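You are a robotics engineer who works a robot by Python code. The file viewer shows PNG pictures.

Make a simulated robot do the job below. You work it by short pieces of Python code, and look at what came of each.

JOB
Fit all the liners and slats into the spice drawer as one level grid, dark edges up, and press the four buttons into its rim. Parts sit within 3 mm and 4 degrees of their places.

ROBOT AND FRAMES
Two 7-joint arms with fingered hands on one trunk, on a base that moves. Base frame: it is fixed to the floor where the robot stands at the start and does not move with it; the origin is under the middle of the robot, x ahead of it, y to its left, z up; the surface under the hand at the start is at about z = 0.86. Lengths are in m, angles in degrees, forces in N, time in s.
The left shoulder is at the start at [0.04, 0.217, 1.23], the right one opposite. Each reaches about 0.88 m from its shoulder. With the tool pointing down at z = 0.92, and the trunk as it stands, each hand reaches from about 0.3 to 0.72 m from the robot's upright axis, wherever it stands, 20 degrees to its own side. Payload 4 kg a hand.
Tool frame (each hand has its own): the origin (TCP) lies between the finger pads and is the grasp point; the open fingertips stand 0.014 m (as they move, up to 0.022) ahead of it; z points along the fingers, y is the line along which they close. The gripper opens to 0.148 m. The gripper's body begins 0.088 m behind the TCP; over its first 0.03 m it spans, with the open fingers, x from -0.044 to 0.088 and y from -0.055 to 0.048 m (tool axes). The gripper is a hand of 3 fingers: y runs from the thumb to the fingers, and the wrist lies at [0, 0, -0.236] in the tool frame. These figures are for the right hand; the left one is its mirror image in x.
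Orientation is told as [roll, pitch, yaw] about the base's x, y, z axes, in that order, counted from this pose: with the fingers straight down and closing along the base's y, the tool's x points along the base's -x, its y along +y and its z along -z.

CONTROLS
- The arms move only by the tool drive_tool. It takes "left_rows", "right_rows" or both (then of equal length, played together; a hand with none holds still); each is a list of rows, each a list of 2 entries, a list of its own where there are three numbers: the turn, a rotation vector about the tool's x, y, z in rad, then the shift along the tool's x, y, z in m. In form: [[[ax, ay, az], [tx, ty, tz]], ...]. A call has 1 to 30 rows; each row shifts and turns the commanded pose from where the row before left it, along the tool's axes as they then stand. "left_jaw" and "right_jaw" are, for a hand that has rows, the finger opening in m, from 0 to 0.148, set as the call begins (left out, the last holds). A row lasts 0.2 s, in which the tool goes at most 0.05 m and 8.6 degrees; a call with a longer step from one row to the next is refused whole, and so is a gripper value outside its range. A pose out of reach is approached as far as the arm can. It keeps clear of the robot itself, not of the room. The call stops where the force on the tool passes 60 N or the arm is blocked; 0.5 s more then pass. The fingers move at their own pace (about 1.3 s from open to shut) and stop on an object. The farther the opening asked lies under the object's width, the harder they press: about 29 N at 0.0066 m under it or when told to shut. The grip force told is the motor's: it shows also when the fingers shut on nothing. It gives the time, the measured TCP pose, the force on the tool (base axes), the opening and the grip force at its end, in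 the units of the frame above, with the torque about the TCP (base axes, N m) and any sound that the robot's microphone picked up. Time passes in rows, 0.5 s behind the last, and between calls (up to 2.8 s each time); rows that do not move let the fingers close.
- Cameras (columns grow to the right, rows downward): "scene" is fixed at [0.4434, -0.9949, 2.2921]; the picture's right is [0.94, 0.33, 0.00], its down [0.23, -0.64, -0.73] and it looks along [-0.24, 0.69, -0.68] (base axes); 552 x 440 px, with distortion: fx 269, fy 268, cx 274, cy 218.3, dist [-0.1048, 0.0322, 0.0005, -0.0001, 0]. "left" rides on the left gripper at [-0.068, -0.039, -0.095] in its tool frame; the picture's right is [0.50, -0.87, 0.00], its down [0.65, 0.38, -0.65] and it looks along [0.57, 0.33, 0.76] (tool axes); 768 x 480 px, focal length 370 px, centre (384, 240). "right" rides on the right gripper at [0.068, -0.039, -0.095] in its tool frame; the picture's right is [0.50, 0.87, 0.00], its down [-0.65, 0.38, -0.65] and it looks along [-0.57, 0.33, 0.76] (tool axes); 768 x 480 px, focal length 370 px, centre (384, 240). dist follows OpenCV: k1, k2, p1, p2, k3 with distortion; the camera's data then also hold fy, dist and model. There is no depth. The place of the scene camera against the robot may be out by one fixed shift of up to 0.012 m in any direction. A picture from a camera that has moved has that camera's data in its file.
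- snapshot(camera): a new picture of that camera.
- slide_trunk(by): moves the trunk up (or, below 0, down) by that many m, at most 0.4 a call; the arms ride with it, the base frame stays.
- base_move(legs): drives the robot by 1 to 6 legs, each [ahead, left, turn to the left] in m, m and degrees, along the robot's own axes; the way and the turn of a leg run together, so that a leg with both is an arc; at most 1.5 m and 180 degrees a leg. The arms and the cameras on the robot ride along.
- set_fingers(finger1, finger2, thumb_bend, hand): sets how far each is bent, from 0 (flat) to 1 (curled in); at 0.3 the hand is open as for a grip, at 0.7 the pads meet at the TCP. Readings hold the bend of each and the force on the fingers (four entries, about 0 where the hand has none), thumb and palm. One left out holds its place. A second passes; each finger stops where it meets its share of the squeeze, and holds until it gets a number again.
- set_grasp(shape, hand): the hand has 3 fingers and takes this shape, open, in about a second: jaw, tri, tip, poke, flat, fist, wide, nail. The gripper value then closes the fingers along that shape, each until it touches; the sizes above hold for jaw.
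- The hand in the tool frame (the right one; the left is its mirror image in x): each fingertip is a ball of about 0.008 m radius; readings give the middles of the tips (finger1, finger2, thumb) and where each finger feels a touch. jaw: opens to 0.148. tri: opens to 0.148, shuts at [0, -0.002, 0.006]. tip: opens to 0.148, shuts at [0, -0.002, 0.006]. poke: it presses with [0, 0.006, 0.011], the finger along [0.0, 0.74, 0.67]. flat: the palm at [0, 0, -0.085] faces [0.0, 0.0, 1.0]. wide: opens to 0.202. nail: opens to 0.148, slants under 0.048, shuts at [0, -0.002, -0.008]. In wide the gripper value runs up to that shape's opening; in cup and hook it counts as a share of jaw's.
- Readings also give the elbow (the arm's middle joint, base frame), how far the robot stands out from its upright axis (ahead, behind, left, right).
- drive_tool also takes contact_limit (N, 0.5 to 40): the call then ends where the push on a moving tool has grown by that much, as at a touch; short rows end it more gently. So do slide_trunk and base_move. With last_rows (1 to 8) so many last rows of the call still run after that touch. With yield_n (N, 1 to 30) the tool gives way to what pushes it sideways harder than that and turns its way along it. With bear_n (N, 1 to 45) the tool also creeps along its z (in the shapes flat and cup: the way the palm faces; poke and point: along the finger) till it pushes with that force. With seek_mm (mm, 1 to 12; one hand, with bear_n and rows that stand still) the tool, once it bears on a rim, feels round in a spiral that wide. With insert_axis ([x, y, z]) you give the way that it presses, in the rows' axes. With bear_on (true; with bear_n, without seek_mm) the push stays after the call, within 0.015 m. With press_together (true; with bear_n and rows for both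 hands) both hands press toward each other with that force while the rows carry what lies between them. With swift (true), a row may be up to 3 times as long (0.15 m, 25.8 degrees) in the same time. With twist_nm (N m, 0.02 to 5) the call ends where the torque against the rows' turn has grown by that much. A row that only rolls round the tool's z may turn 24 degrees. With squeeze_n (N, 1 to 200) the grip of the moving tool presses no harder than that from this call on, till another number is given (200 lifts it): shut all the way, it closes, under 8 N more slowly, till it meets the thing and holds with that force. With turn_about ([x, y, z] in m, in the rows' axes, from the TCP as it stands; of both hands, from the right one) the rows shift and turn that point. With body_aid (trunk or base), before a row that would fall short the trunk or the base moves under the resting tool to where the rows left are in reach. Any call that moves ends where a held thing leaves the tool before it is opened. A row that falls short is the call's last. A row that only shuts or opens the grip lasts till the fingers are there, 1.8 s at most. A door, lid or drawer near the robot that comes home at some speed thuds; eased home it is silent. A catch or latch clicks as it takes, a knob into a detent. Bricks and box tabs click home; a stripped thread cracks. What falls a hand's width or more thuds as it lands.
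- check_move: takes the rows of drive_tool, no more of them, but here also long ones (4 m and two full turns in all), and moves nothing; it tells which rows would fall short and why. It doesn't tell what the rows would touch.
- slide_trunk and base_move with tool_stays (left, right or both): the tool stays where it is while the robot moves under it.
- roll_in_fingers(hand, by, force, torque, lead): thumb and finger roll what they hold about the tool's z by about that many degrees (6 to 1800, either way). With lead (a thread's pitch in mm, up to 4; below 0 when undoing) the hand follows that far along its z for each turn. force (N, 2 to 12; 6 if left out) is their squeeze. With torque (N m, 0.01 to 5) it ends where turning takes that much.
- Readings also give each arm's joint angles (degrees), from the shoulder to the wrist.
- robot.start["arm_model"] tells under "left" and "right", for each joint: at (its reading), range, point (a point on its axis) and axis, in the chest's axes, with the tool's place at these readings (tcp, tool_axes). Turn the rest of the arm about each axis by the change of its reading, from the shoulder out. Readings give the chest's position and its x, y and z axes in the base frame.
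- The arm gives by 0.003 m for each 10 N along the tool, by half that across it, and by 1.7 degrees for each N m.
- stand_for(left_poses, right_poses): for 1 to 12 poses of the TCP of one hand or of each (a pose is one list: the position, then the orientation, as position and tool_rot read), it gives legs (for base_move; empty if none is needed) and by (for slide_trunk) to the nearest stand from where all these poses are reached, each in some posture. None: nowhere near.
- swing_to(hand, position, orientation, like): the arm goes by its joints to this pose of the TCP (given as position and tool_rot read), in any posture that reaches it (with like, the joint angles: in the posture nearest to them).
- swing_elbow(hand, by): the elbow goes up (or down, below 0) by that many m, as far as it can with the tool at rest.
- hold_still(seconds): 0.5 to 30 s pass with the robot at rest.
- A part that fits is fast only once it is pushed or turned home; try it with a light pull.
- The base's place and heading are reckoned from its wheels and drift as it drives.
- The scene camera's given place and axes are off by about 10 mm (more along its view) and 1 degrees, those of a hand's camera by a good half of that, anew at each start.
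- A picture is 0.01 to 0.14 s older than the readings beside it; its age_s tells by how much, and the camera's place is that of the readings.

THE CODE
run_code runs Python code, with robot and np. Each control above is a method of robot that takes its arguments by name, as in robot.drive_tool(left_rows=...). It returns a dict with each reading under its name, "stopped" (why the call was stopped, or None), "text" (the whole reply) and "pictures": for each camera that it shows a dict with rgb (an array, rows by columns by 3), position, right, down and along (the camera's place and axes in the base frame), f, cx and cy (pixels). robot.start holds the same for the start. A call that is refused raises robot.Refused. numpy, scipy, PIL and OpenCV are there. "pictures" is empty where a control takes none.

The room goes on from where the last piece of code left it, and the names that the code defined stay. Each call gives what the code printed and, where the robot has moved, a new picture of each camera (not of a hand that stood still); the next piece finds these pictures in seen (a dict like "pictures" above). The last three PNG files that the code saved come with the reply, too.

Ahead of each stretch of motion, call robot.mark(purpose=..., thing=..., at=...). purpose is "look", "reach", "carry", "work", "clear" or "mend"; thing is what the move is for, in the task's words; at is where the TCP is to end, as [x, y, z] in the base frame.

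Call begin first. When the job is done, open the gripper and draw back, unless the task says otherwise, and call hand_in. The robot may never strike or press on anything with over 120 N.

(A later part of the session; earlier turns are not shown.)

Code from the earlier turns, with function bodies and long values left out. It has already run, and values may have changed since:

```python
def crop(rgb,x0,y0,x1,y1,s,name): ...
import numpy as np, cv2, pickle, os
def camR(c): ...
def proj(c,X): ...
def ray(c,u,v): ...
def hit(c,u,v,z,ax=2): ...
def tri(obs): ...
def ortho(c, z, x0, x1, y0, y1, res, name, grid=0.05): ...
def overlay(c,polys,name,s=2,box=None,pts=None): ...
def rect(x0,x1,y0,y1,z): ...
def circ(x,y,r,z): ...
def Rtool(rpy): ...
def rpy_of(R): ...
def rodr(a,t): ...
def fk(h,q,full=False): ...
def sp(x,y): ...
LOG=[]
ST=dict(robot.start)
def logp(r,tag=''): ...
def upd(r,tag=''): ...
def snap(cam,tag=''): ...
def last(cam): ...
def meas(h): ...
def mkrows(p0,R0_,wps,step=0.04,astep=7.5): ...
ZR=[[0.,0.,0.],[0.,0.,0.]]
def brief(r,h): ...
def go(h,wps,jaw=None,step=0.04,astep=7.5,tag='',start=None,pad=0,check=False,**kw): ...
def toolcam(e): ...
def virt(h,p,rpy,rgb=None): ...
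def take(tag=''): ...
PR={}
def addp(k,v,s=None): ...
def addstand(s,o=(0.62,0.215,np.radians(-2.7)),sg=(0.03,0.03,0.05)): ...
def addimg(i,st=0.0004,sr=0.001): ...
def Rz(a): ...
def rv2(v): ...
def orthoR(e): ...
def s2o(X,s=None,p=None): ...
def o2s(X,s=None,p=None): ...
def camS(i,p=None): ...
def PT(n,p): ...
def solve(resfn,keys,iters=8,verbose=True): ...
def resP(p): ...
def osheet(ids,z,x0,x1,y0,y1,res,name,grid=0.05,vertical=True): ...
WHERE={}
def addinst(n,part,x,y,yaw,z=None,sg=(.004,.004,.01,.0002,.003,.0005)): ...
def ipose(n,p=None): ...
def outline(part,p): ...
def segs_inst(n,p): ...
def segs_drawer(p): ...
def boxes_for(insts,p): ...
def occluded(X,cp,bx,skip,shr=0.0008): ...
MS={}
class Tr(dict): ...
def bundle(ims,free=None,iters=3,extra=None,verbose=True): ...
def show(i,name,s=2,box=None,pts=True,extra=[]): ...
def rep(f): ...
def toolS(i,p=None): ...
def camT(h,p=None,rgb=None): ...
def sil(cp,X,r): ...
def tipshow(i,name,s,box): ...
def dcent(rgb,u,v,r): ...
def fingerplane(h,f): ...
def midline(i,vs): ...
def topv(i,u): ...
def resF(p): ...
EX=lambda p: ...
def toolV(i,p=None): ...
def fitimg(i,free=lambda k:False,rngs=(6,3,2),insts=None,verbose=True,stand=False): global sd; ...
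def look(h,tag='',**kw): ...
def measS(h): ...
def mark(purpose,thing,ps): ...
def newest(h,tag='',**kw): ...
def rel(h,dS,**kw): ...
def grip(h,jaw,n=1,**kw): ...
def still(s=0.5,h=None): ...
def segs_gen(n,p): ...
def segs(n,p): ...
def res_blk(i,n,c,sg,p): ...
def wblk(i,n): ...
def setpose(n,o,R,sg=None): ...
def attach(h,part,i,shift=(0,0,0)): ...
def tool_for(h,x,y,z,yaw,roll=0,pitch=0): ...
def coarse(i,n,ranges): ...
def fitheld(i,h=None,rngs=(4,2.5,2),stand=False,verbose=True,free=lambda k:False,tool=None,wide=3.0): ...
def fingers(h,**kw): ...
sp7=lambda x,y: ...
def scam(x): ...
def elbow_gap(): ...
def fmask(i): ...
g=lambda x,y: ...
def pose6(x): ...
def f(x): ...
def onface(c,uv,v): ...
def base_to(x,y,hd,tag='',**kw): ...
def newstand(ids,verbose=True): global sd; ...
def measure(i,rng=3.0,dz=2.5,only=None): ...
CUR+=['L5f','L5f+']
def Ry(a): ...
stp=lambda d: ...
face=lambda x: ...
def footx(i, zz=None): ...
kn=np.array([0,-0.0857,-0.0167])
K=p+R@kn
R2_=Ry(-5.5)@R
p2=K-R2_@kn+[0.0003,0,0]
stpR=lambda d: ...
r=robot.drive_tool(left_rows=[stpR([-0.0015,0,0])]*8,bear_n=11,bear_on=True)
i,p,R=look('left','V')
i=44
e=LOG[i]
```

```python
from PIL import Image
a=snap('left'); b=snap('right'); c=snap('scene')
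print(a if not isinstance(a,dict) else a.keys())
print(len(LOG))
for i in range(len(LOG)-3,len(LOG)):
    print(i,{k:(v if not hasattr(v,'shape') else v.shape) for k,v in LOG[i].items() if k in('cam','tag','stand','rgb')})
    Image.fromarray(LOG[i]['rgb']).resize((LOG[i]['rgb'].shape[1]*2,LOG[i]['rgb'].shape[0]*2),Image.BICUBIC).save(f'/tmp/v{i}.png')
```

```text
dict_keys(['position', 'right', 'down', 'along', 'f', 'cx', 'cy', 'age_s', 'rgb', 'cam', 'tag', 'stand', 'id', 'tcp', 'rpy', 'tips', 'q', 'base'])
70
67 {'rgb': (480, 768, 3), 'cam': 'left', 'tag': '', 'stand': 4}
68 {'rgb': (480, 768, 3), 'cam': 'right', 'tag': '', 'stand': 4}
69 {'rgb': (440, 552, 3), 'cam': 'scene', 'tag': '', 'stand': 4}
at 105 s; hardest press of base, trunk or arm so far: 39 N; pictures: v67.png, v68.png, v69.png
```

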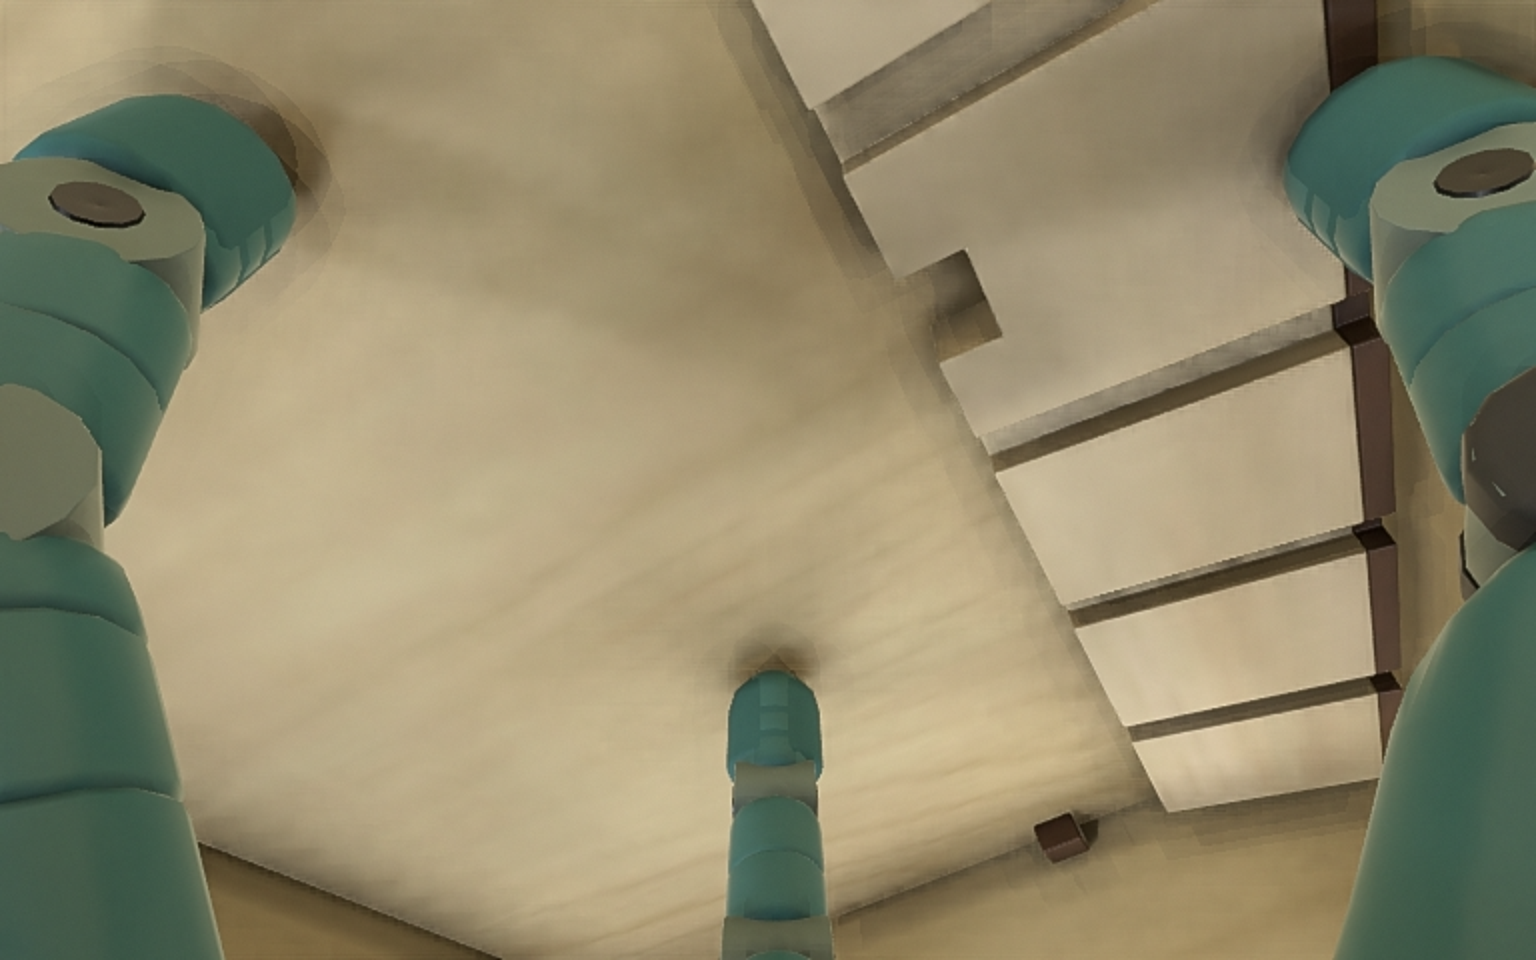

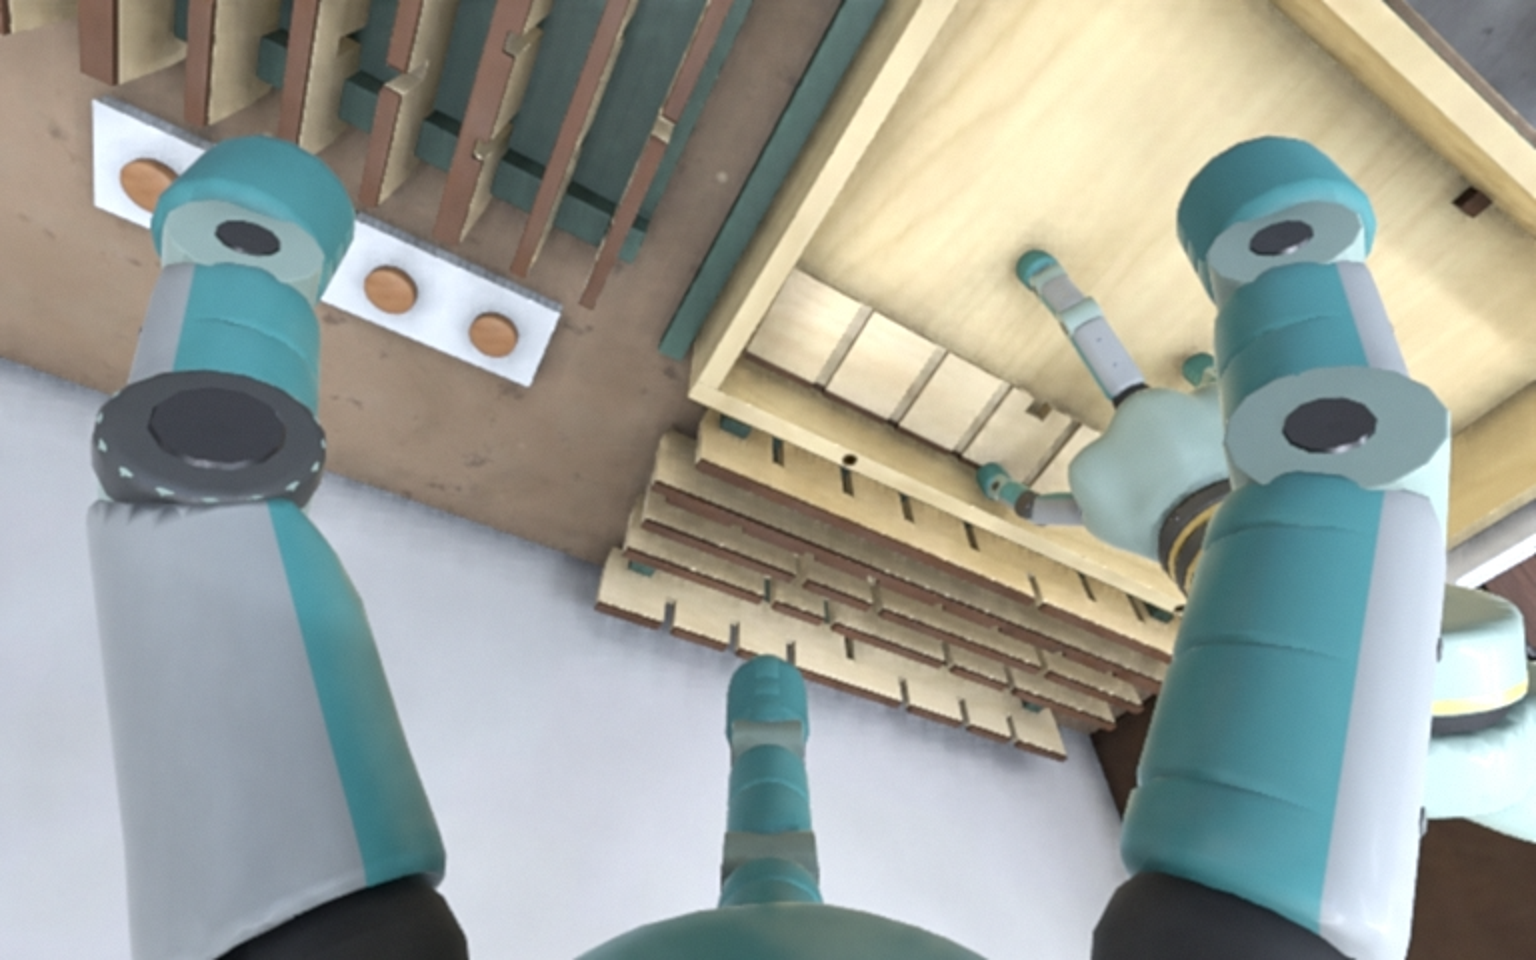

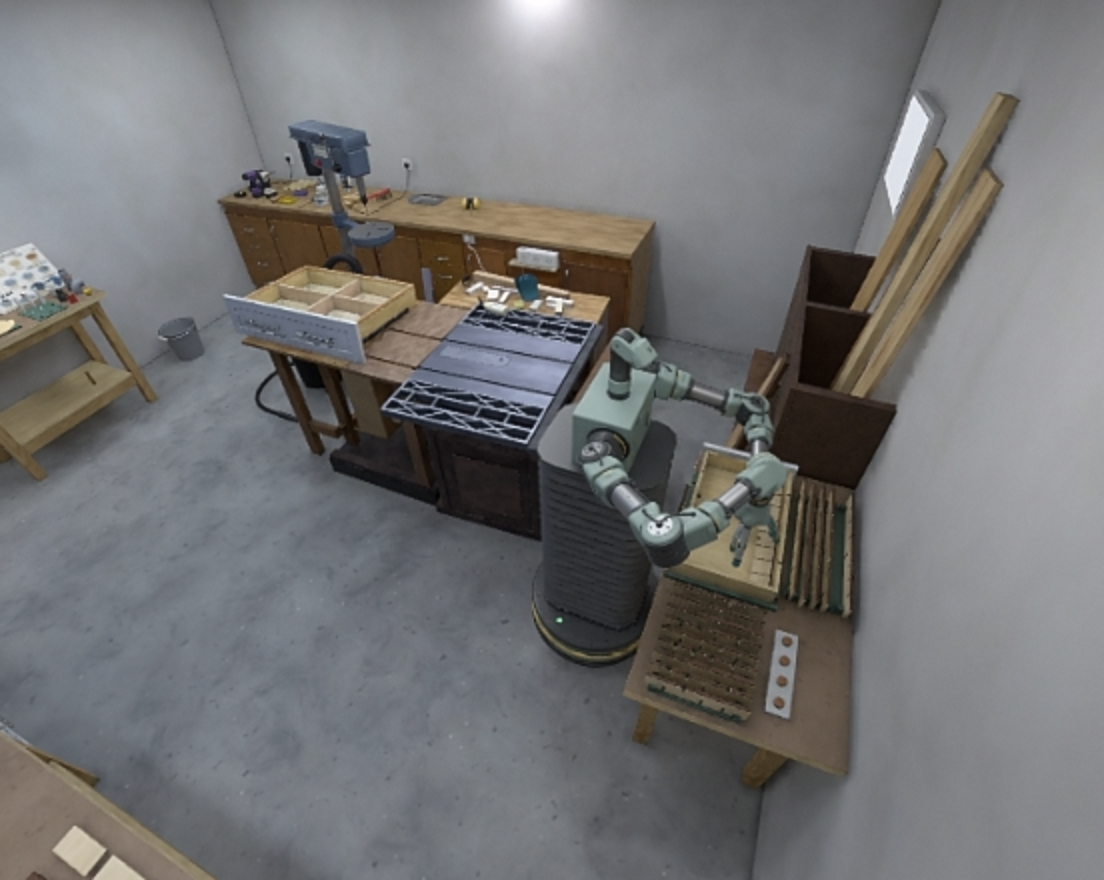

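```python
for i in range(44,68):
    L=LOG[i]
    if L['cam']!='left': continue
    try:
        p=o2s(np.array(L['tcp']))
    except Exception as e: p=L['tcp']
    print(i,L['tag'],np.round(p,4),np.round(L['rpy'],1),np.round(np.array(L['tips']),4).tolist())
print(ST['text'][:1500])
```

```text
44 eased [ 0.1263 -0.0042  0.9603] [  0.1  -0.1 -93.4] [[-0.0233, 0.0119, 0.0063], [0.0225, 0.0133, 0.0058], [0.0004, -0.04, 0.0146]]
45 fallen [ 0.1264 -0.0029  0.9602] [ -0.3   0.  -93.2] [[-0.0229, 0.0129, 0.006], [0.0225, 0.0133, 0.0058], [-0.0004, -0.008, 0.0055]]
49 turned [ 0.0411 -0.0404  0.9861] [-0.1  0.2 87. ] [[-0.0568, 0.0326, 0.0057], [0.0569, 0.0324, 0.0057], [-0.0005, -0.0654, 0.0065]]
52 home2 [ 0.0407 -0.0459  0.9877] [ 0.1  0.2 86.5] [[-0.0568, 0.0326, 0.0057], [0.0569, 0.0324, 0.0057], [-0.0005, -0.0654, 0.0065]]
53 pre drag [0.0487 0.024  0.9105] [ 0.5 -0.2 86.9] [[-0.016, 0.009, 0.0057], [0.0147, 0.0094, 0.0062], [0.0009, -0.0706, 0.0064]]
54 dragged [0.0172 0.0221 0.8982] [-0.6  0.1 87. ] [[-0.016, 0.009, 0.0057], [0.0147, 0.0094, 0.0062], [0.0004, -0.0728, 0.0052]]
55 splayed [0.0171 0.0217 0.9043] [ 0.1  0.1 87. ] [[-0.0812, 0.046, 0.0012], [0.0813, 0.0465, 0.0002], [0.0002, -0.0941, -0.0009]]
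56 pull [0.0115 0.0212 0.8924] [-1.   0.1 87.1] [[-0.0812, 0.046, 0.0012], [0.0813, 0.0465, 0.0002], [-0.0003, -0.0961, -0.0009]]
57 pull [0.0035 0.0219 0.8901] [-1.4  0.1 86.7] [[-0.0812, 0.046, 0.0012], [0.0813, 0.0465, 0.0002], [-0.0002, -0.0967, -0.0015]]
58 flat [-0.0015  0.0215  0.8968] [ 1.1 -0.2 86.8] [[-0.0984, 0.0556, -0.014], [0.0971, 0.0559, -0.0135], [-0.0002, -0.1117, -0.0136]]
59 pull [-0.0046  0.0232  0.882 ] [ 0.6 -0.4 86.9] [[-0.0984, 0.0556, -0.014], [0.0971, 0.0559, -0.0135], [0.0003, -0.1118, -0.015]]
60 pull [ 0.0022 -0.0053  0.8788] [-0.3  0.  86.5] [[-0.0984, 0.0556, -0.014], [0.0971, 0.0559, -0.0135], [0.0001, -0.1136, -0.0151]]
61 pull [-0.0119 -0.0048  0.8745] [-1.2  0.  86.4] [[-0.0984, 0.0556, -0.014], [0.0971, 0.0559, -0.0135], [0.0006, -0.1121, -0.0148]]
63 V [ 0.0312 -0.0224  0.9107] [ 1.1 -0.2 86.8] [[-0.0153, 0.0077, 0.0063], [0.0155, 0.0093, 0.0062], [0.0009, -0.0921, 0.0009]]
64 V [ 0.0553 -0.0363  0.9099] [-0.1 -0.2 86.8] [[-0.0676, 0.039, 0.0062], [0.066, 0.0373, 0.0057], [-0.0001, -0.0763, 0.0063]]
65 V [ 0.0566 -0.0384  0.8976] [-6.5  0.  86.9] [[-0.0676, 0.039, 0.0062], [0.066, 0.0373, 0.0057], [0.0003, -0.0761, 0.0065]]
66 V [ 0.0478 -0.0375  0.8926] [-7.2  0.  86.9] [[-0.0676, 0.039, 0.0062], [0.066, 0.0373, 0.0057], [0.0, -0.0815, 0.0038]]
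67  [ 0.0478 -0.0375  0.8926] [-7.2  0.  86.9] [[-0.0676, 0.039, 0.0062], [0.066, 0.0373, 0.0057], [0.0, -0.0815, 0.0038]]
time_s: 105.2
left_position: [0.6693, 0.1804, 0.8926]
left_tool_rot: [-7.2, 0.0, 86.9]
left_force: [1.9, 1.0, 10.1]
left_still pressing with: 11
left_torque: [-0.03, -0.82, 0.06]
left_grip_width: 0.1392
left_gripper_force: 0.0
left_shape: jaw
left_bend: [0.33, 0.33, 0.32]
left_finger forces: [0.0, 0.1, 0.1, 0.0, 9.2, 0.1]
left_fingertips: [[-0.0676, 0.039, 0.0062], [0.066, 0.0373, 0.0057], [0.0, -0.0815, 0.0038]]
left_touch: [-, -, [-0.0006, -0.082, 0.0094]]
left_joint angles: [80.2, 11.3, -96.2, 93.0, -137.5, 98.0, 54.6]
left_elbow: [0.5914, 0.455, 1.1702]
right_position: [0.6088, -0.0679, 1.1719]
right_tool_rot: [0.0, 0.1, -3.7]
right_force: [-0.3, 0.0, -0.3]
right_torque: [0.0, 0.01, 0.03]
right_grip_width: 0.1479
right_gripper_force: 0.0
right_shape: jaw
right_bend: [0.3, 0.3, 0.3]
right_finger forces: [0.1, 0.0, 0.1, 0.0, 0.0, 0.0]
right_fingertips: [[0.0713, 0.0405, 0.0054], [-0.0706, 0.0409, 0.0056], [0.0003, -0.0822, 0.0065]]
right_joint angles: [113.5, 49.3, -90.7, 105.2, -116.2, 128.0, 102.2]
right_elbow: [0.4234, -0.2687, 1.3425]
left joints allow a turn about the tool's z of: [240.0, -140.0]
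trunk travel left (down, up): [-0.406, 0.099]
robot x, y, heading: [0.1769, 0.2236, -3.6]
stands out: [0.587, 0.276, 0.317, 0.543]
chest position: [0.181, 0.2203, 1.2357]
chest axes: [[0.9979, -0.0648, -0.0039], [0.0648, 0.9979, 0.0012], [0.0038, -0.0014, 1.0]]
hardest press of base, trunk or arm so far: 39 N
stops so far: 4
at 105 s; hardest press of base, trunk or arm so far: 39 N; pictures: none, as the robot has not moved
```

```python
h='left'
phi=10.5
def face(s,n,phi=10.5,foot=0.0807):
    # point on lying liner: s along from the bottom edge, n above the back face
    a=np.radians(phi); return np.array([foot+s*np.cos(a)-n*np.sin(a),0,PR['zf']+s*np.sin(a)+n*np.cos(a)])
R30=Rtool([0,0,30])
Rn=Ry(-phi)@R30
pt=face(0.040-0.014,0.012+0.020)+np.array([0,0.019,0])
print(pt,rpy_of(Rn))
mark('mend','fallen long liner',pt)
p,R=measS(h)
r=go(h,[(p+np.array([-0.004,0,0.02]),R)],start=(p,R))
r=robot.set_grasp(shape='nail',hand='left'); upd(r); brief(r,h)
r=go(h,[(pt,Rn)],start=measS(h),jaw=0.044)
print(ST['left_fingertips'],ST['left_bend'],ST['left_grip_width'])
print(measS(h)[0],rpy_of(measS(h)[1]))
```

```text
[0.10043309 0.019      0.90739567] [-5.29445146 -9.08041831 30.42071866]
t 106.0 left [0.6642, 0.1811, 0.9075] [-5.7, 0.0, 86.8] F [-0.2, -0.9, 0.5] T [0.03, -0.02, -0.02] w 0.1359 gf 0.1 q [81.8, 11.6, -95.5, 94.1, -135.2, 99.9, 53.9] chest z 1.2349 stopped: None
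    left joints allow a turn about the tool's z of: [240.0, -140.0]
    hardest press of base, trunk or arm so far: 39 N
    stops so far: 4
t 106.9 left [0.6643, 0.1808, 0.9076] [-5.6, 0.0, 86.8] F [-0.1, 0.3, 1.3] T [0.01, -0.02, 0.01] w 0.1471 gf 0.0 q [81.8, 11.5, -95.4, 94.0, -135.1, 99.9, 53.8] chest z 1.2349 stopped: None
    hardest press of base, trunk or arm so far: 39 N
    stops so far: 4
t 109.2 left [0.7255, 0.2346, 0.9059] [-5.0, -8.9, 27.4] F [0.3, -0.5, -0.3] T [-0.02, -0.03, 0.0] w 0.0455 gf 0.1 q [88.9, 16.9, -106.0, 90.6, -126.6, 84.6, -6.4] chest z 1.2349 stopped: None
    left joints allow a turn about the tool's z of: [170.0, -200.0]
    hardest press of base, trunk or arm so far: 39 N
    stops so far: 4
[[-0.0256, 0.0144, -0.0076], [0.0245, 0.0152, -0.008], [-0.0001, -0.0309, -0.0058]] [0.63, 0.63, 0.51] 0.0455
[0.1010203  0.01958679 0.9059    ] [-5.         -8.9        30.44799039]
at 109 s; hardest press of base, trunk or arm so far: 39 N; pictures: scene, left
```

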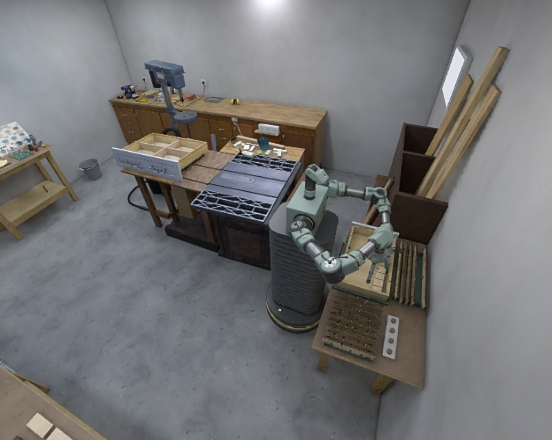

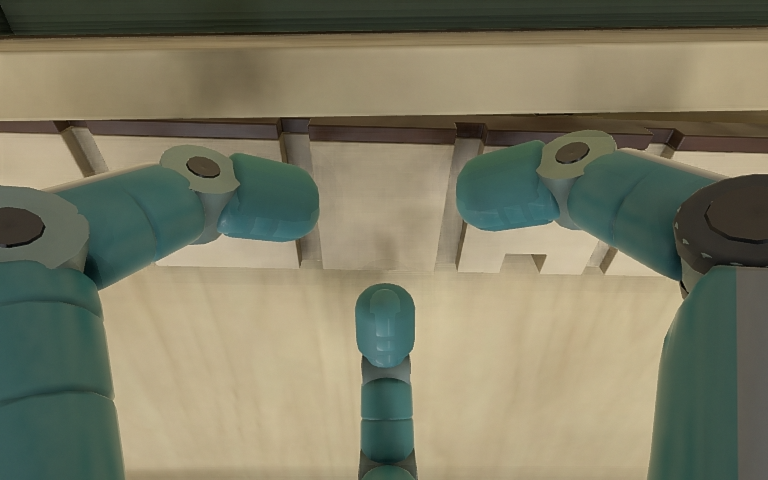

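```python
i,p,R=newest('left')
print(i,p,rpy_of(R))
b=snap('right')
crop(LOG[i]['rgb'],130,100,650,400,3,'/tmp/a.png')
crop(b['rgb'],440,150,640,300,7,'/tmp/b.png')
tips=np.array(ST['left_fingertips'])
for t in tips: print(p+R@t)
c=camS(i)
print([np.round(proj(c,p+R@t),1) for t in tips])
```

```text
logged [(70, 'scene'), (71, 'right'), (72, 'left')]
n 266 median |r| 0.247 {72: (266, 0.25)}
img 72 tool(vision) [0.1006 0.0195 0.9069] [-5.07 -8.99 30.39] minus reading [-0.4 -0.1  1. ] [-0.07 -0.09 -0.06]
72 [0.10063782 0.01948959 0.90693896] [-5.07276126 -8.98533822 30.39174443]
[0.11400419 0.04473664 0.91715691]
[0.07085375 0.0203936  0.90965588]
[ 0.11488854 -0.00723997  0.91535964]
[array([287.2, 206.9]), array([383.2, 312.2]), array([486.5, 198.2])]
at 109 s; hardest press of base, trunk or arm so far: 39 N; pictures: a.png, b.png
```

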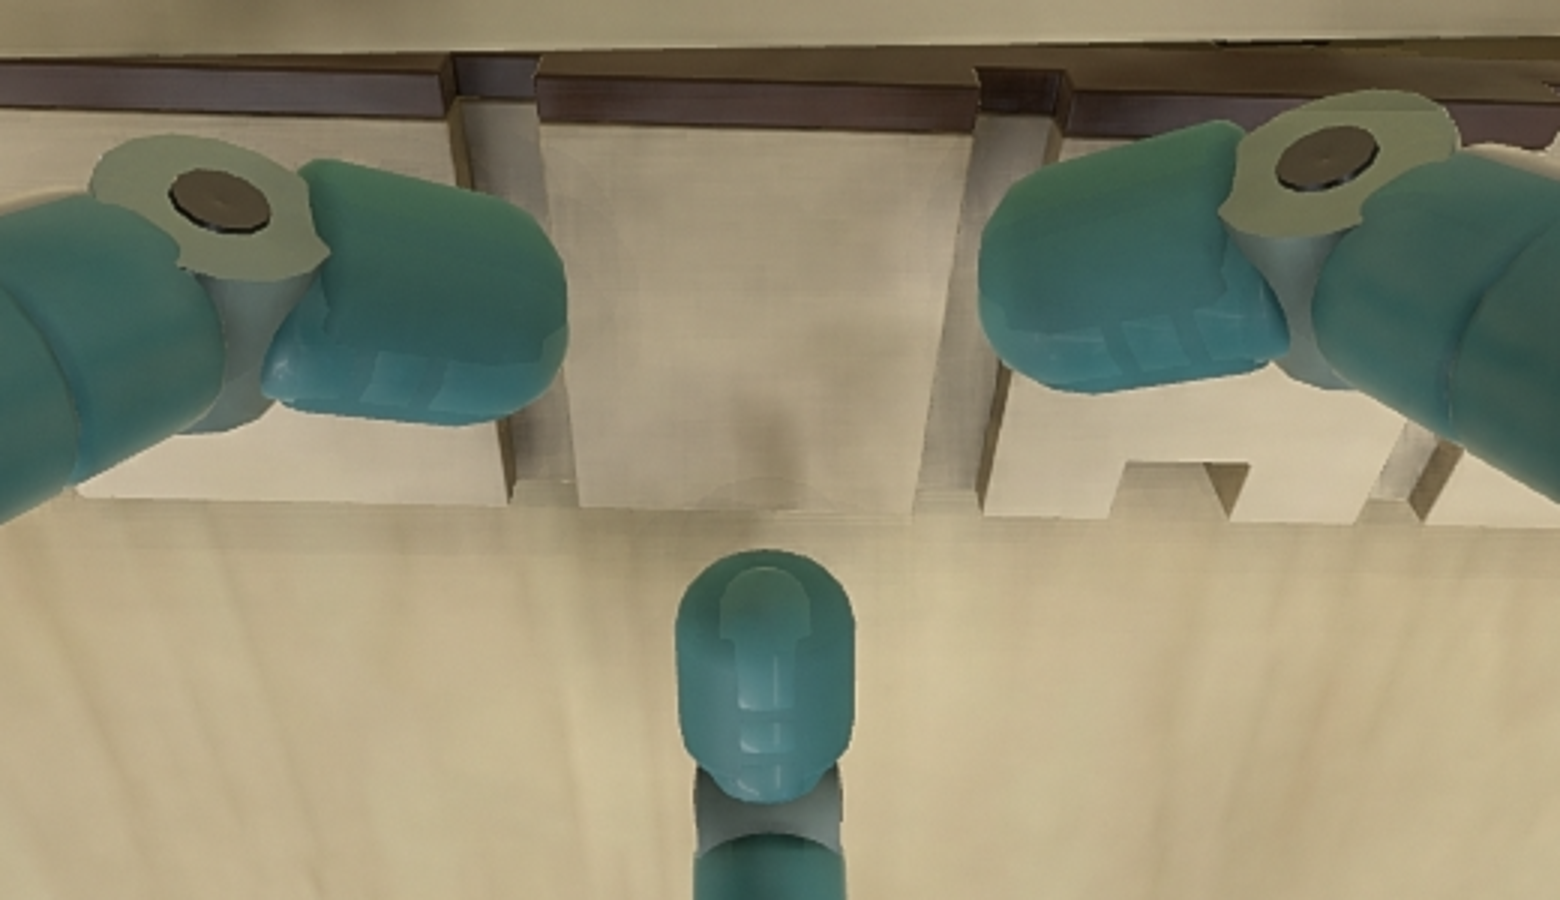

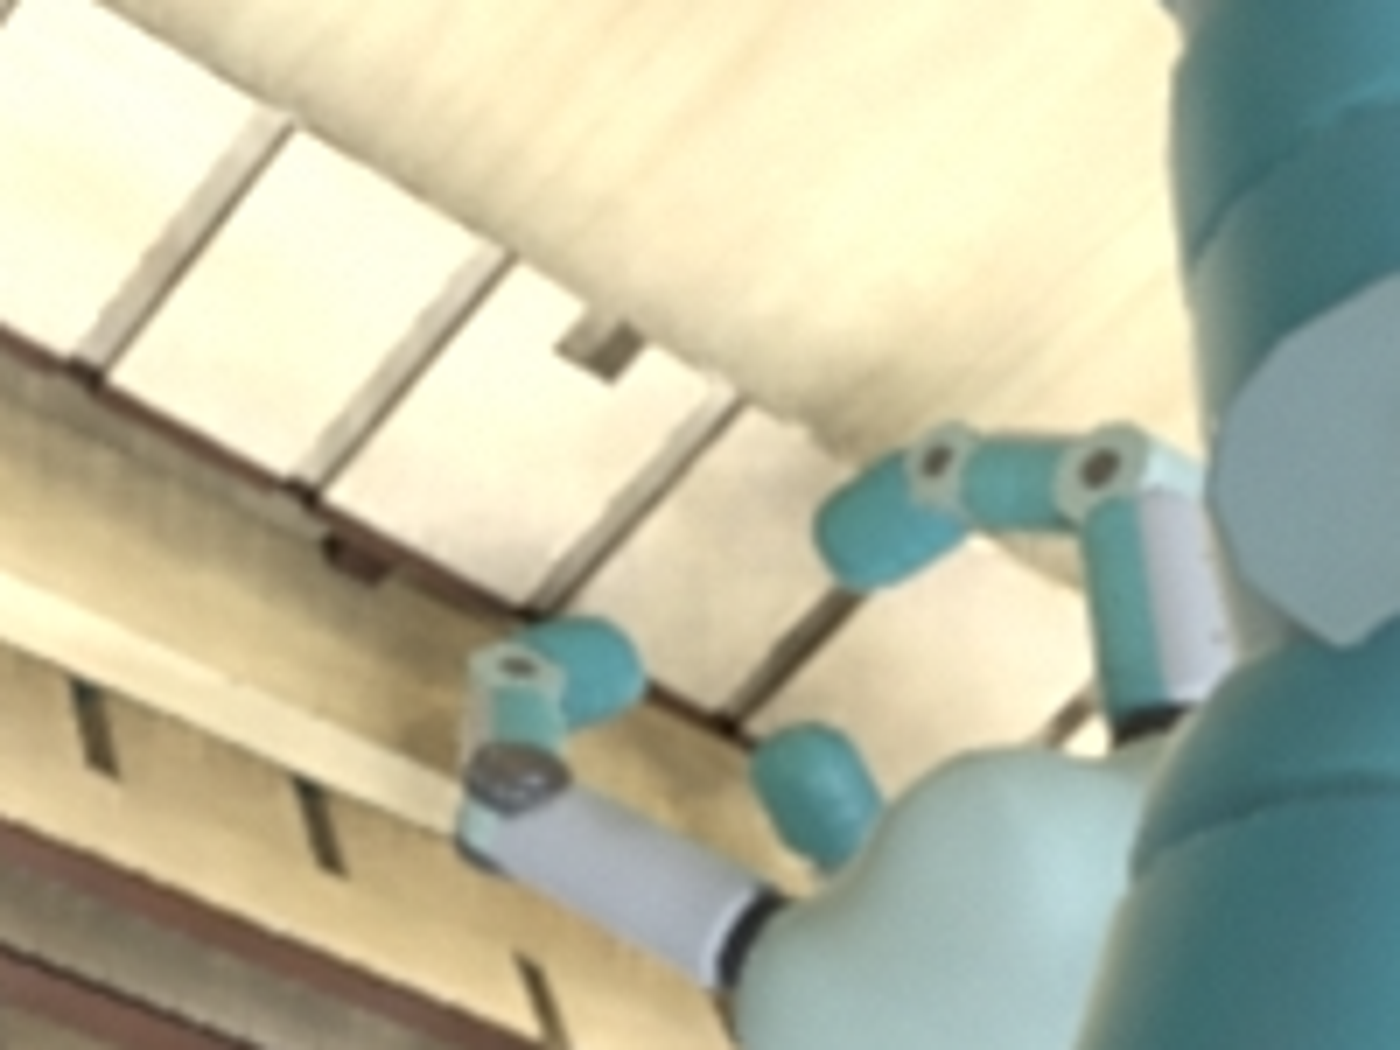

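```python
c=camS(i)
def ray(c,u,v):
    d=np.array(c['along'])+np.array(c['right'])*(u-c['cx'])/c['f']+np.array(c['down'])*(v-c['cy'])/c['f']
    return np.array(c['position']),d/np.linalg.norm(d)
def infinger(u,v,az,off):
    o,d=ray(c,u,v); o=R.T@(o-p); d=R.T@d
    er=np.array([np.cos(az),np.sin(az),0]); n=np.array([-np.sin(az),np.cos(az),0])
    if n@o<0: n=-n
    t=(off-n@o)/(n@d); X=o+t*d
    return np.round([X@er,X[2]],4), np.round(p+R@X,4)
for name,uv,az,off in [('f1 j3',(203.5,166.5),np.radians(150),0.006),('f1 j2',(14,228),np.radians(150),0.008),('th j3',(572,152.5),np.radians(-90),0.006),('th j2',(745,207),np.radians(-90),0.008),
   ('f1 j3 outer',(180,146),np.radians(150),0.006),('f1 j2 outer',(0,186),np.radians(150),0.008),('th j3 outer',(597,131),np.radians(-90),0.006),('th j2 outer',(768,174),np.radians(-90),0.008)]:
    print(name,infinger(*uv,az,off))
print({k:round(v,4) for k,v in PR.items() if k.startswith('F')})
```

```text
f1 j3 (array([ 0.0498, -0.0128]), array([0.1279, 0.0596, 0.925 ]))
f1 j2 (array([ 0.0646, -0.0453]), array([0.1311, 0.0713, 0.9586]))
th j3 (array([ 0.052 , -0.0109]), array([ 0.1294, -0.0226,  0.9232]))
th j2 (array([ 0.0645, -0.0428]), array([ 0.1315, -0.0325,  0.9559]))
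f1 j3 outer (array([ 0.0562, -0.0092]), array([0.1317, 0.0651, 0.922 ]))
f1 j2 outer (array([ 0.0703, -0.0389]), array([0.1351, 0.0762, 0.9528]))
th j3 outer (array([ 0.0588, -0.0075]), array([ 0.1333, -0.0284,  0.9204]))
th j2 outer (array([ 0.0701, -0.0385]), array([ 0.1351, -0.0373,  0.9522]))
{'Fo.j3r': 0.0774, 'Fo.j3z': -0.0175, 'Fo.j2r': 0.0663, 'Fo.j2z': -0.0468, 'Fc.j3r': 0.0338, 'Fc.j3z': -0.0152, 'Fc.j2r': 0.0515, 'Fc.j2z': -0.0406, 'Foff.j3': 0.0101, 'Foff.j2': 0.0095, 'Foff.j2t': 0.0103, 'FtipR': 0.0083}
at 109 s; hardest press of base, trunk or arm so far: 39 N; pictures: none, as the robot has not moved
```

```python
pa=face(0.035-0.016,0.012+0.007)+np.array([0,0.019,0])
pb=face(0.035-0.016,0.012-0.003)+np.array([0,0.019,0])
mark('mend','fallen long liner',pb)
r=go(h,[(pa,Rn)],start=(p,R),jaw=0.051)
r=go(h,[(pb,Rn,0.002)],start=(pa,Rn),contact_limit=3)
def rd(h='left'):
    print('tips',ST[h+'_fingertips'],'w',ST[h+'_grip_width'],'ff',ST[h+'_finger forces'],'bend',ST[h+'_bend'])
    for l in ST['text'].split('\n'):
        if 'touch' in l or 'sound' in l or 'heard' in l: print(l)
def toface(X,phi=10.5,foot=0.0807):
    a=np.radians(phi); d=X-np.array([foot,0,PR['zf']]); return np.round([d[0]*np.cos(a)+d[2]*np.sin(a),X[1],-d[0]*np.sin(a)+d[2]*np.cos(a)],4)
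rd()
i,p,R=look(h)
for t in np.array(ST['left_fingertips']): print(toface(p+R@t))
print(ST.get('left_touch'))
```

```text
t 109.9 left [0.7213, 0.2358, 0.8949] [-5.1, -9.0, 27.6] F [0.3, -0.1, 0.0] T [-0.01, 0.01, -0.03] w 0.0505 gf 0.1 q [87.6, 17.0, -106.4, 91.0, -127.8, 83.8, -5.2] chest z 1.2349 stopped: None
    left joints allow a turn about the tool's z of: [170.0, -200.0]
    hardest press of base, trunk or arm so far: 39 N
    stops so far: 4
t 111.5 left [0.7225, 0.234, 0.8887] [-5.1, -9.0, 27.6] F [-0.2, -0.6, 1.6] T [-0.02, 0.0, 0.02] w 0.0509 gf 0.1 q [87.0, 16.7, -106.6, 90.3, -128.1, 83.3, -5.1] chest z 1.2349 stopped: stopped in row 5 (left hand): the force on the tool changed by as much as was asked; the commanded pose now lies on the row's line, as far along as the tool got
    left joints allow a turn about the tool's z of: [180.0, -200.0]
    hardest press of base, trunk or arm so far: 39 N
    stops so far: 4
    stopped in row 5 (left hand): the force on the tool changed by as much as was asked; the commanded pose now lies on the row's line, as far along as the tool got
tips [[-0.0294, 0.0171, -0.0063], [0.0285, 0.0169, -0.0061], [-0.0003, -0.0328, -0.0072]] w 0.0509 ff [0.8, 0.0, 0.0, 0.0, 0.7, 0.0] bend [0.59, 0.59, 0.49]
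left_touch: [[-0.0284, 0.0113, 0.0019], -, [0.0052, -0.0324, 0.0006]]
n 196 median |r| 0.112 {74: (196, 0.11)}
img 74 tool(vision) [0.0972 0.0191 0.8874] [-5.13 -9.04 30.53] minus reading [-0.8  0.3 -1.3] [-0.03 -0.04 -0.12]
[0.0361 0.0486 0.0193]
[-0.0139  0.0194  0.0191]
[ 0.0359 -0.0091  0.02  ]
[[-0.0284, 0.0113, 0.0019], None, [0.0052, -0.0324, 0.0006]]
at 112 s; hardest press of base, trunk or arm so far: 39 N; pictures: scene, left
```

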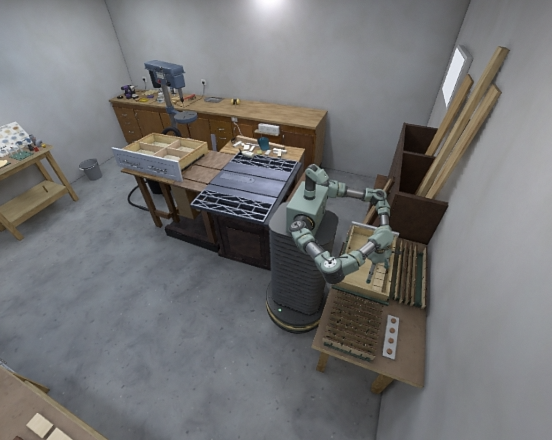

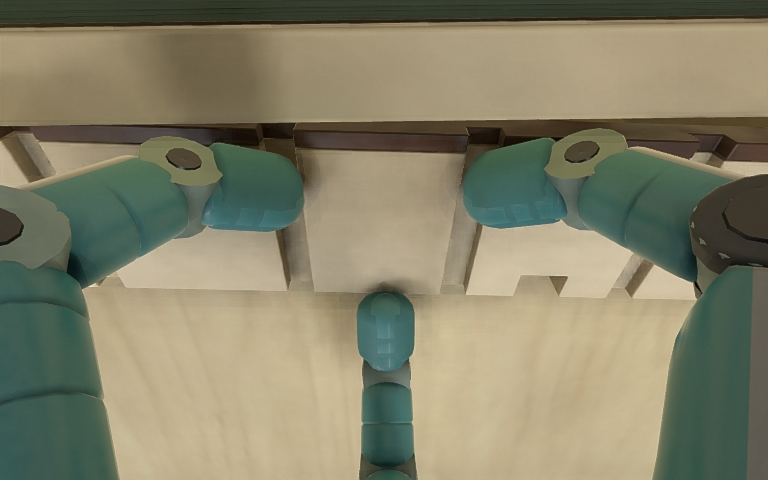

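```python
mark('mend','fallen long liner',p)
Z=[[0,0,0],[0,0,0]]
r=robot.drive_tool(left_rows=[Z]*4,left_jaw=0.036,squeeze_n=8,bear_n=4); upd(r); brief(r,h)
rd()
i,p,R=look(h)
def rf(i=None):
    for t in np.array(ST['left_fingertips']): print('tip',toface(p+R@t))
    for t in ST.get('left_touch') or []:
        if t is not None: print('touch',toface(p+R@np.array(t)))
rf()
```

```text
t 113.5 left [0.7178, 0.2351, 0.8851] [-4.7, -8.6, 27.2] F [-6.3, -0.4, 1.2] T [0.0, 0.02, -0.03] w 0.0376 gf 8.2 q [86.5, 16.6, -106.7, 90.5, -128.0, 83.2, -5.1] chest z 1.2349 stopped: stopped in row 4 (left hand): the held thing left the tool; the commanded pose is now the measured one
    left joints allow a turn about the tool's z of: [180.0, -200.0]
    hardest press of base, trunk or arm so far: 39 N
    stops so far: 4
    stopped in row 4 (left hand): the held thing left the tool; the commanded pose is now the measured one
tips [[-0.0163, 0.0096, -0.0121], [0.0253, 0.0142, -0.0083], [-0.0003, -0.0248, -0.01]] w 0.0376 ff [0.1, 5.7, 0.0, 0.1, 1.1, 0.0] bend [0.71, 0.63, 0.53]
left_touch: [-, [0.0231, 0.0089, -0.0011], [-0.0006, -0.0244, -0.0035]]
n 94 median |r| 0.096 {75: (94, 0.1)}
img 75 tool(vision) [0.093  0.019  0.8842] [-4.71 -8.64 30.23] minus reading [-0.4 -0.7 -0.9] [-0.01 -0.04 -0.02]
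tip [0.0239 0.0354 0.0226]
tip [-0.0145  0.0187  0.0192]
tip [ 0.0271 -0.0024  0.0203]
touch [-0.01    0.0152  0.0119]
touch [ 0.0271 -0.0019  0.0138]
at 114 s; hardest press of base, trunk or arm so far: 39 N; pictures: scene, left
```

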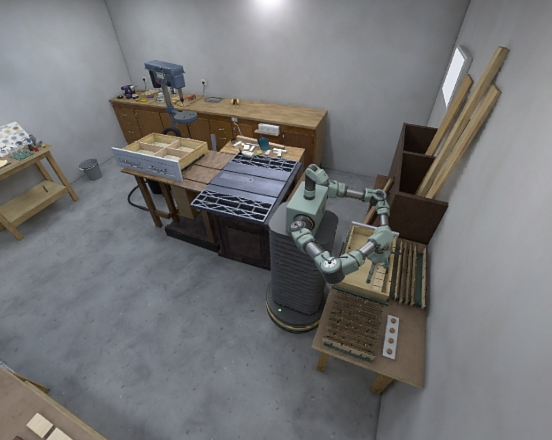

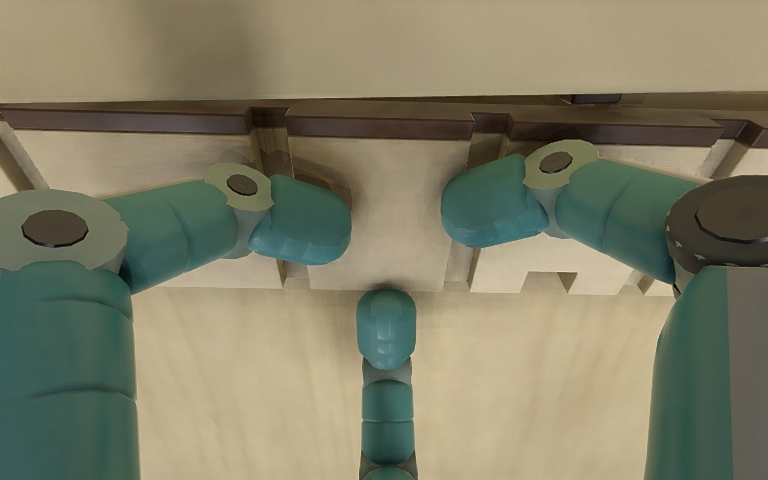

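```python
b=snap('right')
crop(b['rgb'],360,120,640,300,5,'/tmp/b.png')
crop(LOG[i]['rgb'],200,60,768,330,2.6,'/tmp/a.png')
c=camS(i)
for nm,uv in [('bot',(310,289.5)),('bot',(443,290.5)),('bot',(468,292.5)),('bot',(521,293)),('bot',(612,295))]:
    print(nm,np.round(hit(c,*uv,0.8830),4))
for nm,uv in [('band/face',(288,135.5)),('band/face',(472,138.5)),('top',(287,117)),('top',(473,119.5))]:
    print(nm,[np.round(hit(c,*uv,z),4) for z in (0.883,0.893)])
```

```text
Traceback (most recent call last):
  File "code74", line 7, in <module>
    print(nm,np.round(hit(c,*uv,0.8830),4))
                      ~~~^^^^^^^^^^^^^^
  File "code2", line 20, in hit
    d=ray(c,u,v); p=np.array(c['position']); return p+d*(z-p[ax])/d[ax]
                                                      ~^^~~~~~~~~
TypeError: can't multiply sequence by non-int of type 'numpy.float64'
at 114 s; hardest press of base, trunk or arm so far: 39 N; pictures: b.png, a.png
```

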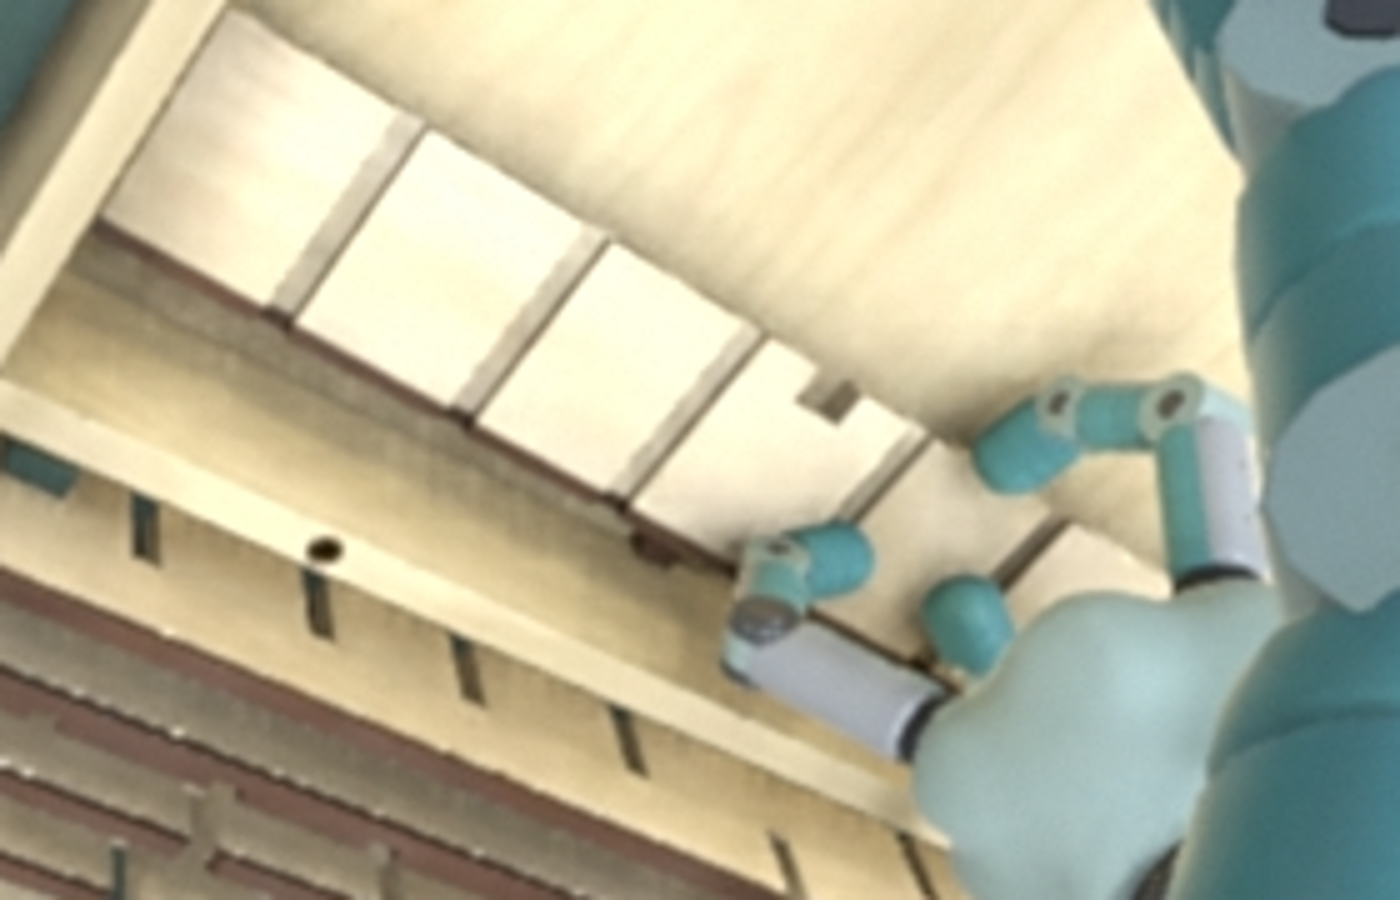

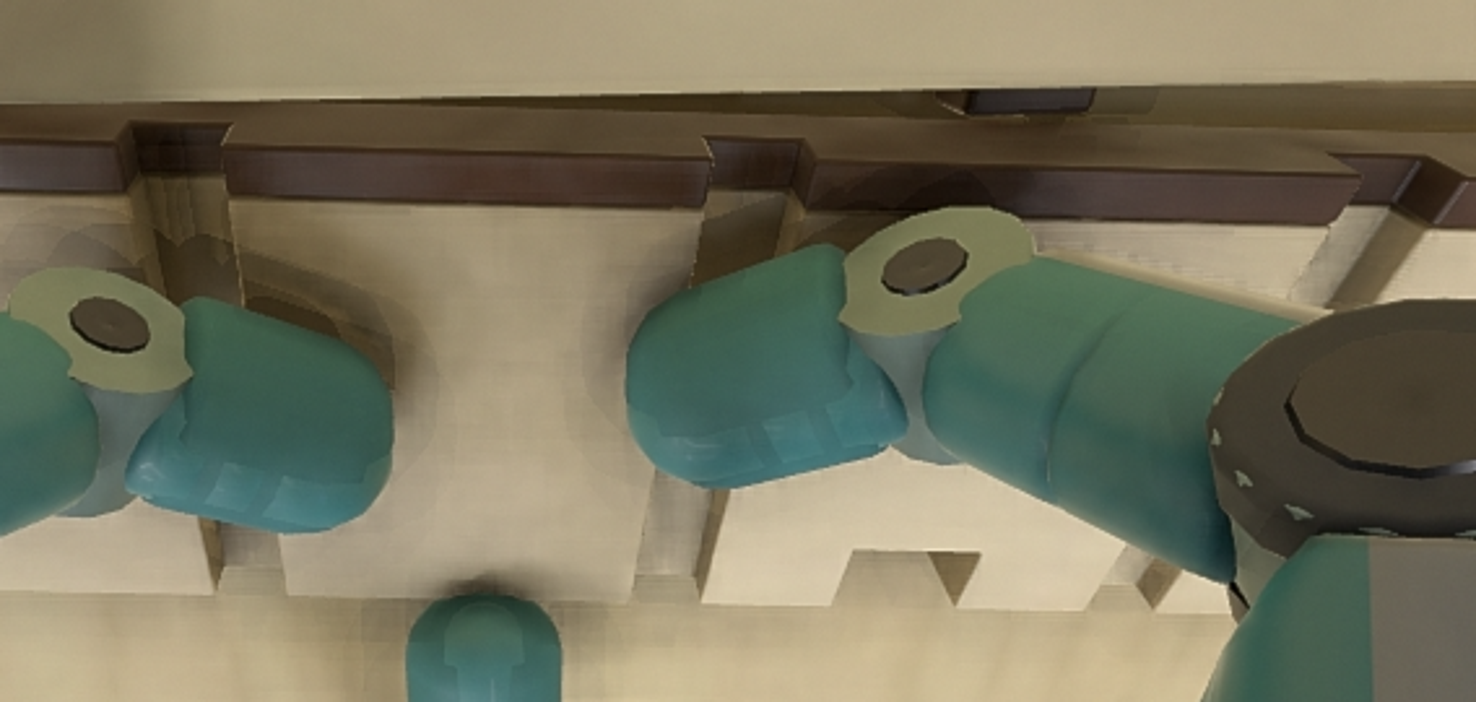

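```python
import cv2
def ray(c,u,v):
    if c.get('dist') is not None and np.any(np.array(c['dist'])!=0):
        K=np.array([[c['f'],0,c['cx']],[0,c.get('fy',c['f']),c['cy']],[0,0,1.]])
        x,y=cv2.undistortPoints(np.array([[[u,v]]],float),K,np.array(c['dist'],float))[0,0]
    else:
        x=(u-c['cx'])/c['f']; y=(v-c['cy'])/c['f']
    d=np.array(c['along'])+np.array(c['right'])*x+np.array(c['down'])*y
    return d/np.linalg.norm(d)
c=camS(i)
def cp(x,y): return (200+x/2.6-0.5,60+y/2.6-0.5)
for nm,uv in [('bot',cp(287,595)),('bot',cp(631,601)),('bot',cp(702,602)),('bot',cp(830,605)),('bot',cp(1087,609))]:
    print(nm,np.round(hit(c,*uv,0.8832),4))
for nm,uv in [('band/face',cp(230,196)),('band/face',cp(706,206)),('top',cp(224,144)),('top',cp(710,157)),('top',cp(808,160)),('top',cp(1358,175))]:
    print(nm,[np.round(hit(c,*uv,z),4) for z in (0.8832,0.893)])
for nm,uv in [('back-top',cp(700,111)),('back-top',cp(1000,119)),('back-top',cp(1400,131))]:
    print(nm,[np.round(hit(c,*uv,z),4) for z in (0.8712,0.881)])
for nm,uv in [('key',cp(968,112)),('key',cp(1090,110))]:
    print(nm,[np.round(hit(c,*uv,z),4) for z in (0.8712,0.880)])
```

```text
bot [0.0706 0.0445 0.8832]
bot [ 0.0689 -0.      0.8832]
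bot [ 0.0686 -0.0092  0.8832]
bot [ 0.0679 -0.0259  0.8832]
bot [ 0.0667 -0.0595  0.8832]
band/face [array([0.122 , 0.0441, 0.8832]), array([0.1247, 0.0416, 0.893 ])]
band/face [array([ 0.1203, -0.0042,  0.8832]), array([ 0.1231, -0.0019,  0.893 ])]
top [array([0.1271, 0.044 , 0.8832]), array([0.1293, 0.0414, 0.893 ])]
top [array([ 0.1252, -0.0041,  0.8832]), array([ 0.1275, -0.0018,  0.893 ])]
top [array([ 0.1247, -0.0139,  0.8832]), array([ 0.1271, -0.0106,  0.893 ])]
top [array([ 0.1224, -0.0692,  0.8832]), array([ 0.125 , -0.0604,  0.893 ])]
back-top [array([ 0.1272, -0.0052,  0.8712]), array([ 0.1291, -0.0031,  0.881 ])]
back-top [array([ 0.1259, -0.0381,  0.8712]), array([ 0.1279, -0.033 ,  0.881 ])]
back-top [array([ 0.1239, -0.0824,  0.8712]), array([ 0.1261, -0.0734,  0.881 ])]
key [array([ 0.1266, -0.0344,  0.8712]), array([ 0.1284, -0.0302,  0.88  ])]
key [array([ 0.1266, -0.0476,  0.8712]), array([ 0.1284, -0.0423,  0.88  ])]
at 114 s; hardest press of base, trunk or arm so far: 39 N; pictures: none, as the robot has not moved
```

```python
sdir=np.array([np.cos(np.radians(10.5)),0,np.sin(np.radians(10.5))]); ndir=np.array([-sdir[2],0,sdir[0]])
pn=p-0.007*sdir+0.0005*ndir; pn[1]=0.019
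mark('mend','fallen long liner',pn)
r=go(h,[(pn,Rn,0.0025)],start=(p,R),jaw=0.052,bear_n=2.5,pad=1)
rd()
i,p,R=look(h); rf()
```

```text
t 115.0 left [0.7145, 0.2343, 0.8873] [-5.7, -9.3, 27.4] F [0.2, 0.6, 5.0] T [-0.05, -0.06, 0.01] w 0.0516 gf 0.1 q [86.8, 17.3, -106.7, 92.9, -129.5, 83.2, -2.9] chest z 1.2349 stopped: None
    left joints allow a turn about the tool's z of: [180.0, -200.0]
    hardest press of base, trunk or arm so far: 39 N
    stops so far: 4
tips [[-0.0312, 0.0187, -0.0052], [0.0297, 0.0166, -0.0061], [-0.0002, -0.0337, -0.0074]] w 0.0516 ff [1.8, 0.0, 0.0, 0.0, 3.8, 0.0] bend [0.58, 0.59, 0.46]
left_touch: [[-0.0289, 0.0223, 0.0013], -, [0.0047, -0.0314, 0.0009]]
n 95 median |r| 0.197 {77: (95, 0.2)}
img 77 tool(vision) [0.0888 0.0188 0.8868] [-5.67 -9.3  30.45] minus reading [-1.2  0.1 -0.5] [ 0.03 -0.    0.  ]
tip [0.0284 0.0506 0.0191]
tip [-0.0232  0.0183  0.0198]
tip [ 0.0278 -0.0103  0.0215]
touch [0.0247 0.0525 0.0126]
touch [ 0.0225 -0.0108  0.0132]
at 115 s; hardest press of base, trunk or arm so far: 39 N; pictures: scene, left
```

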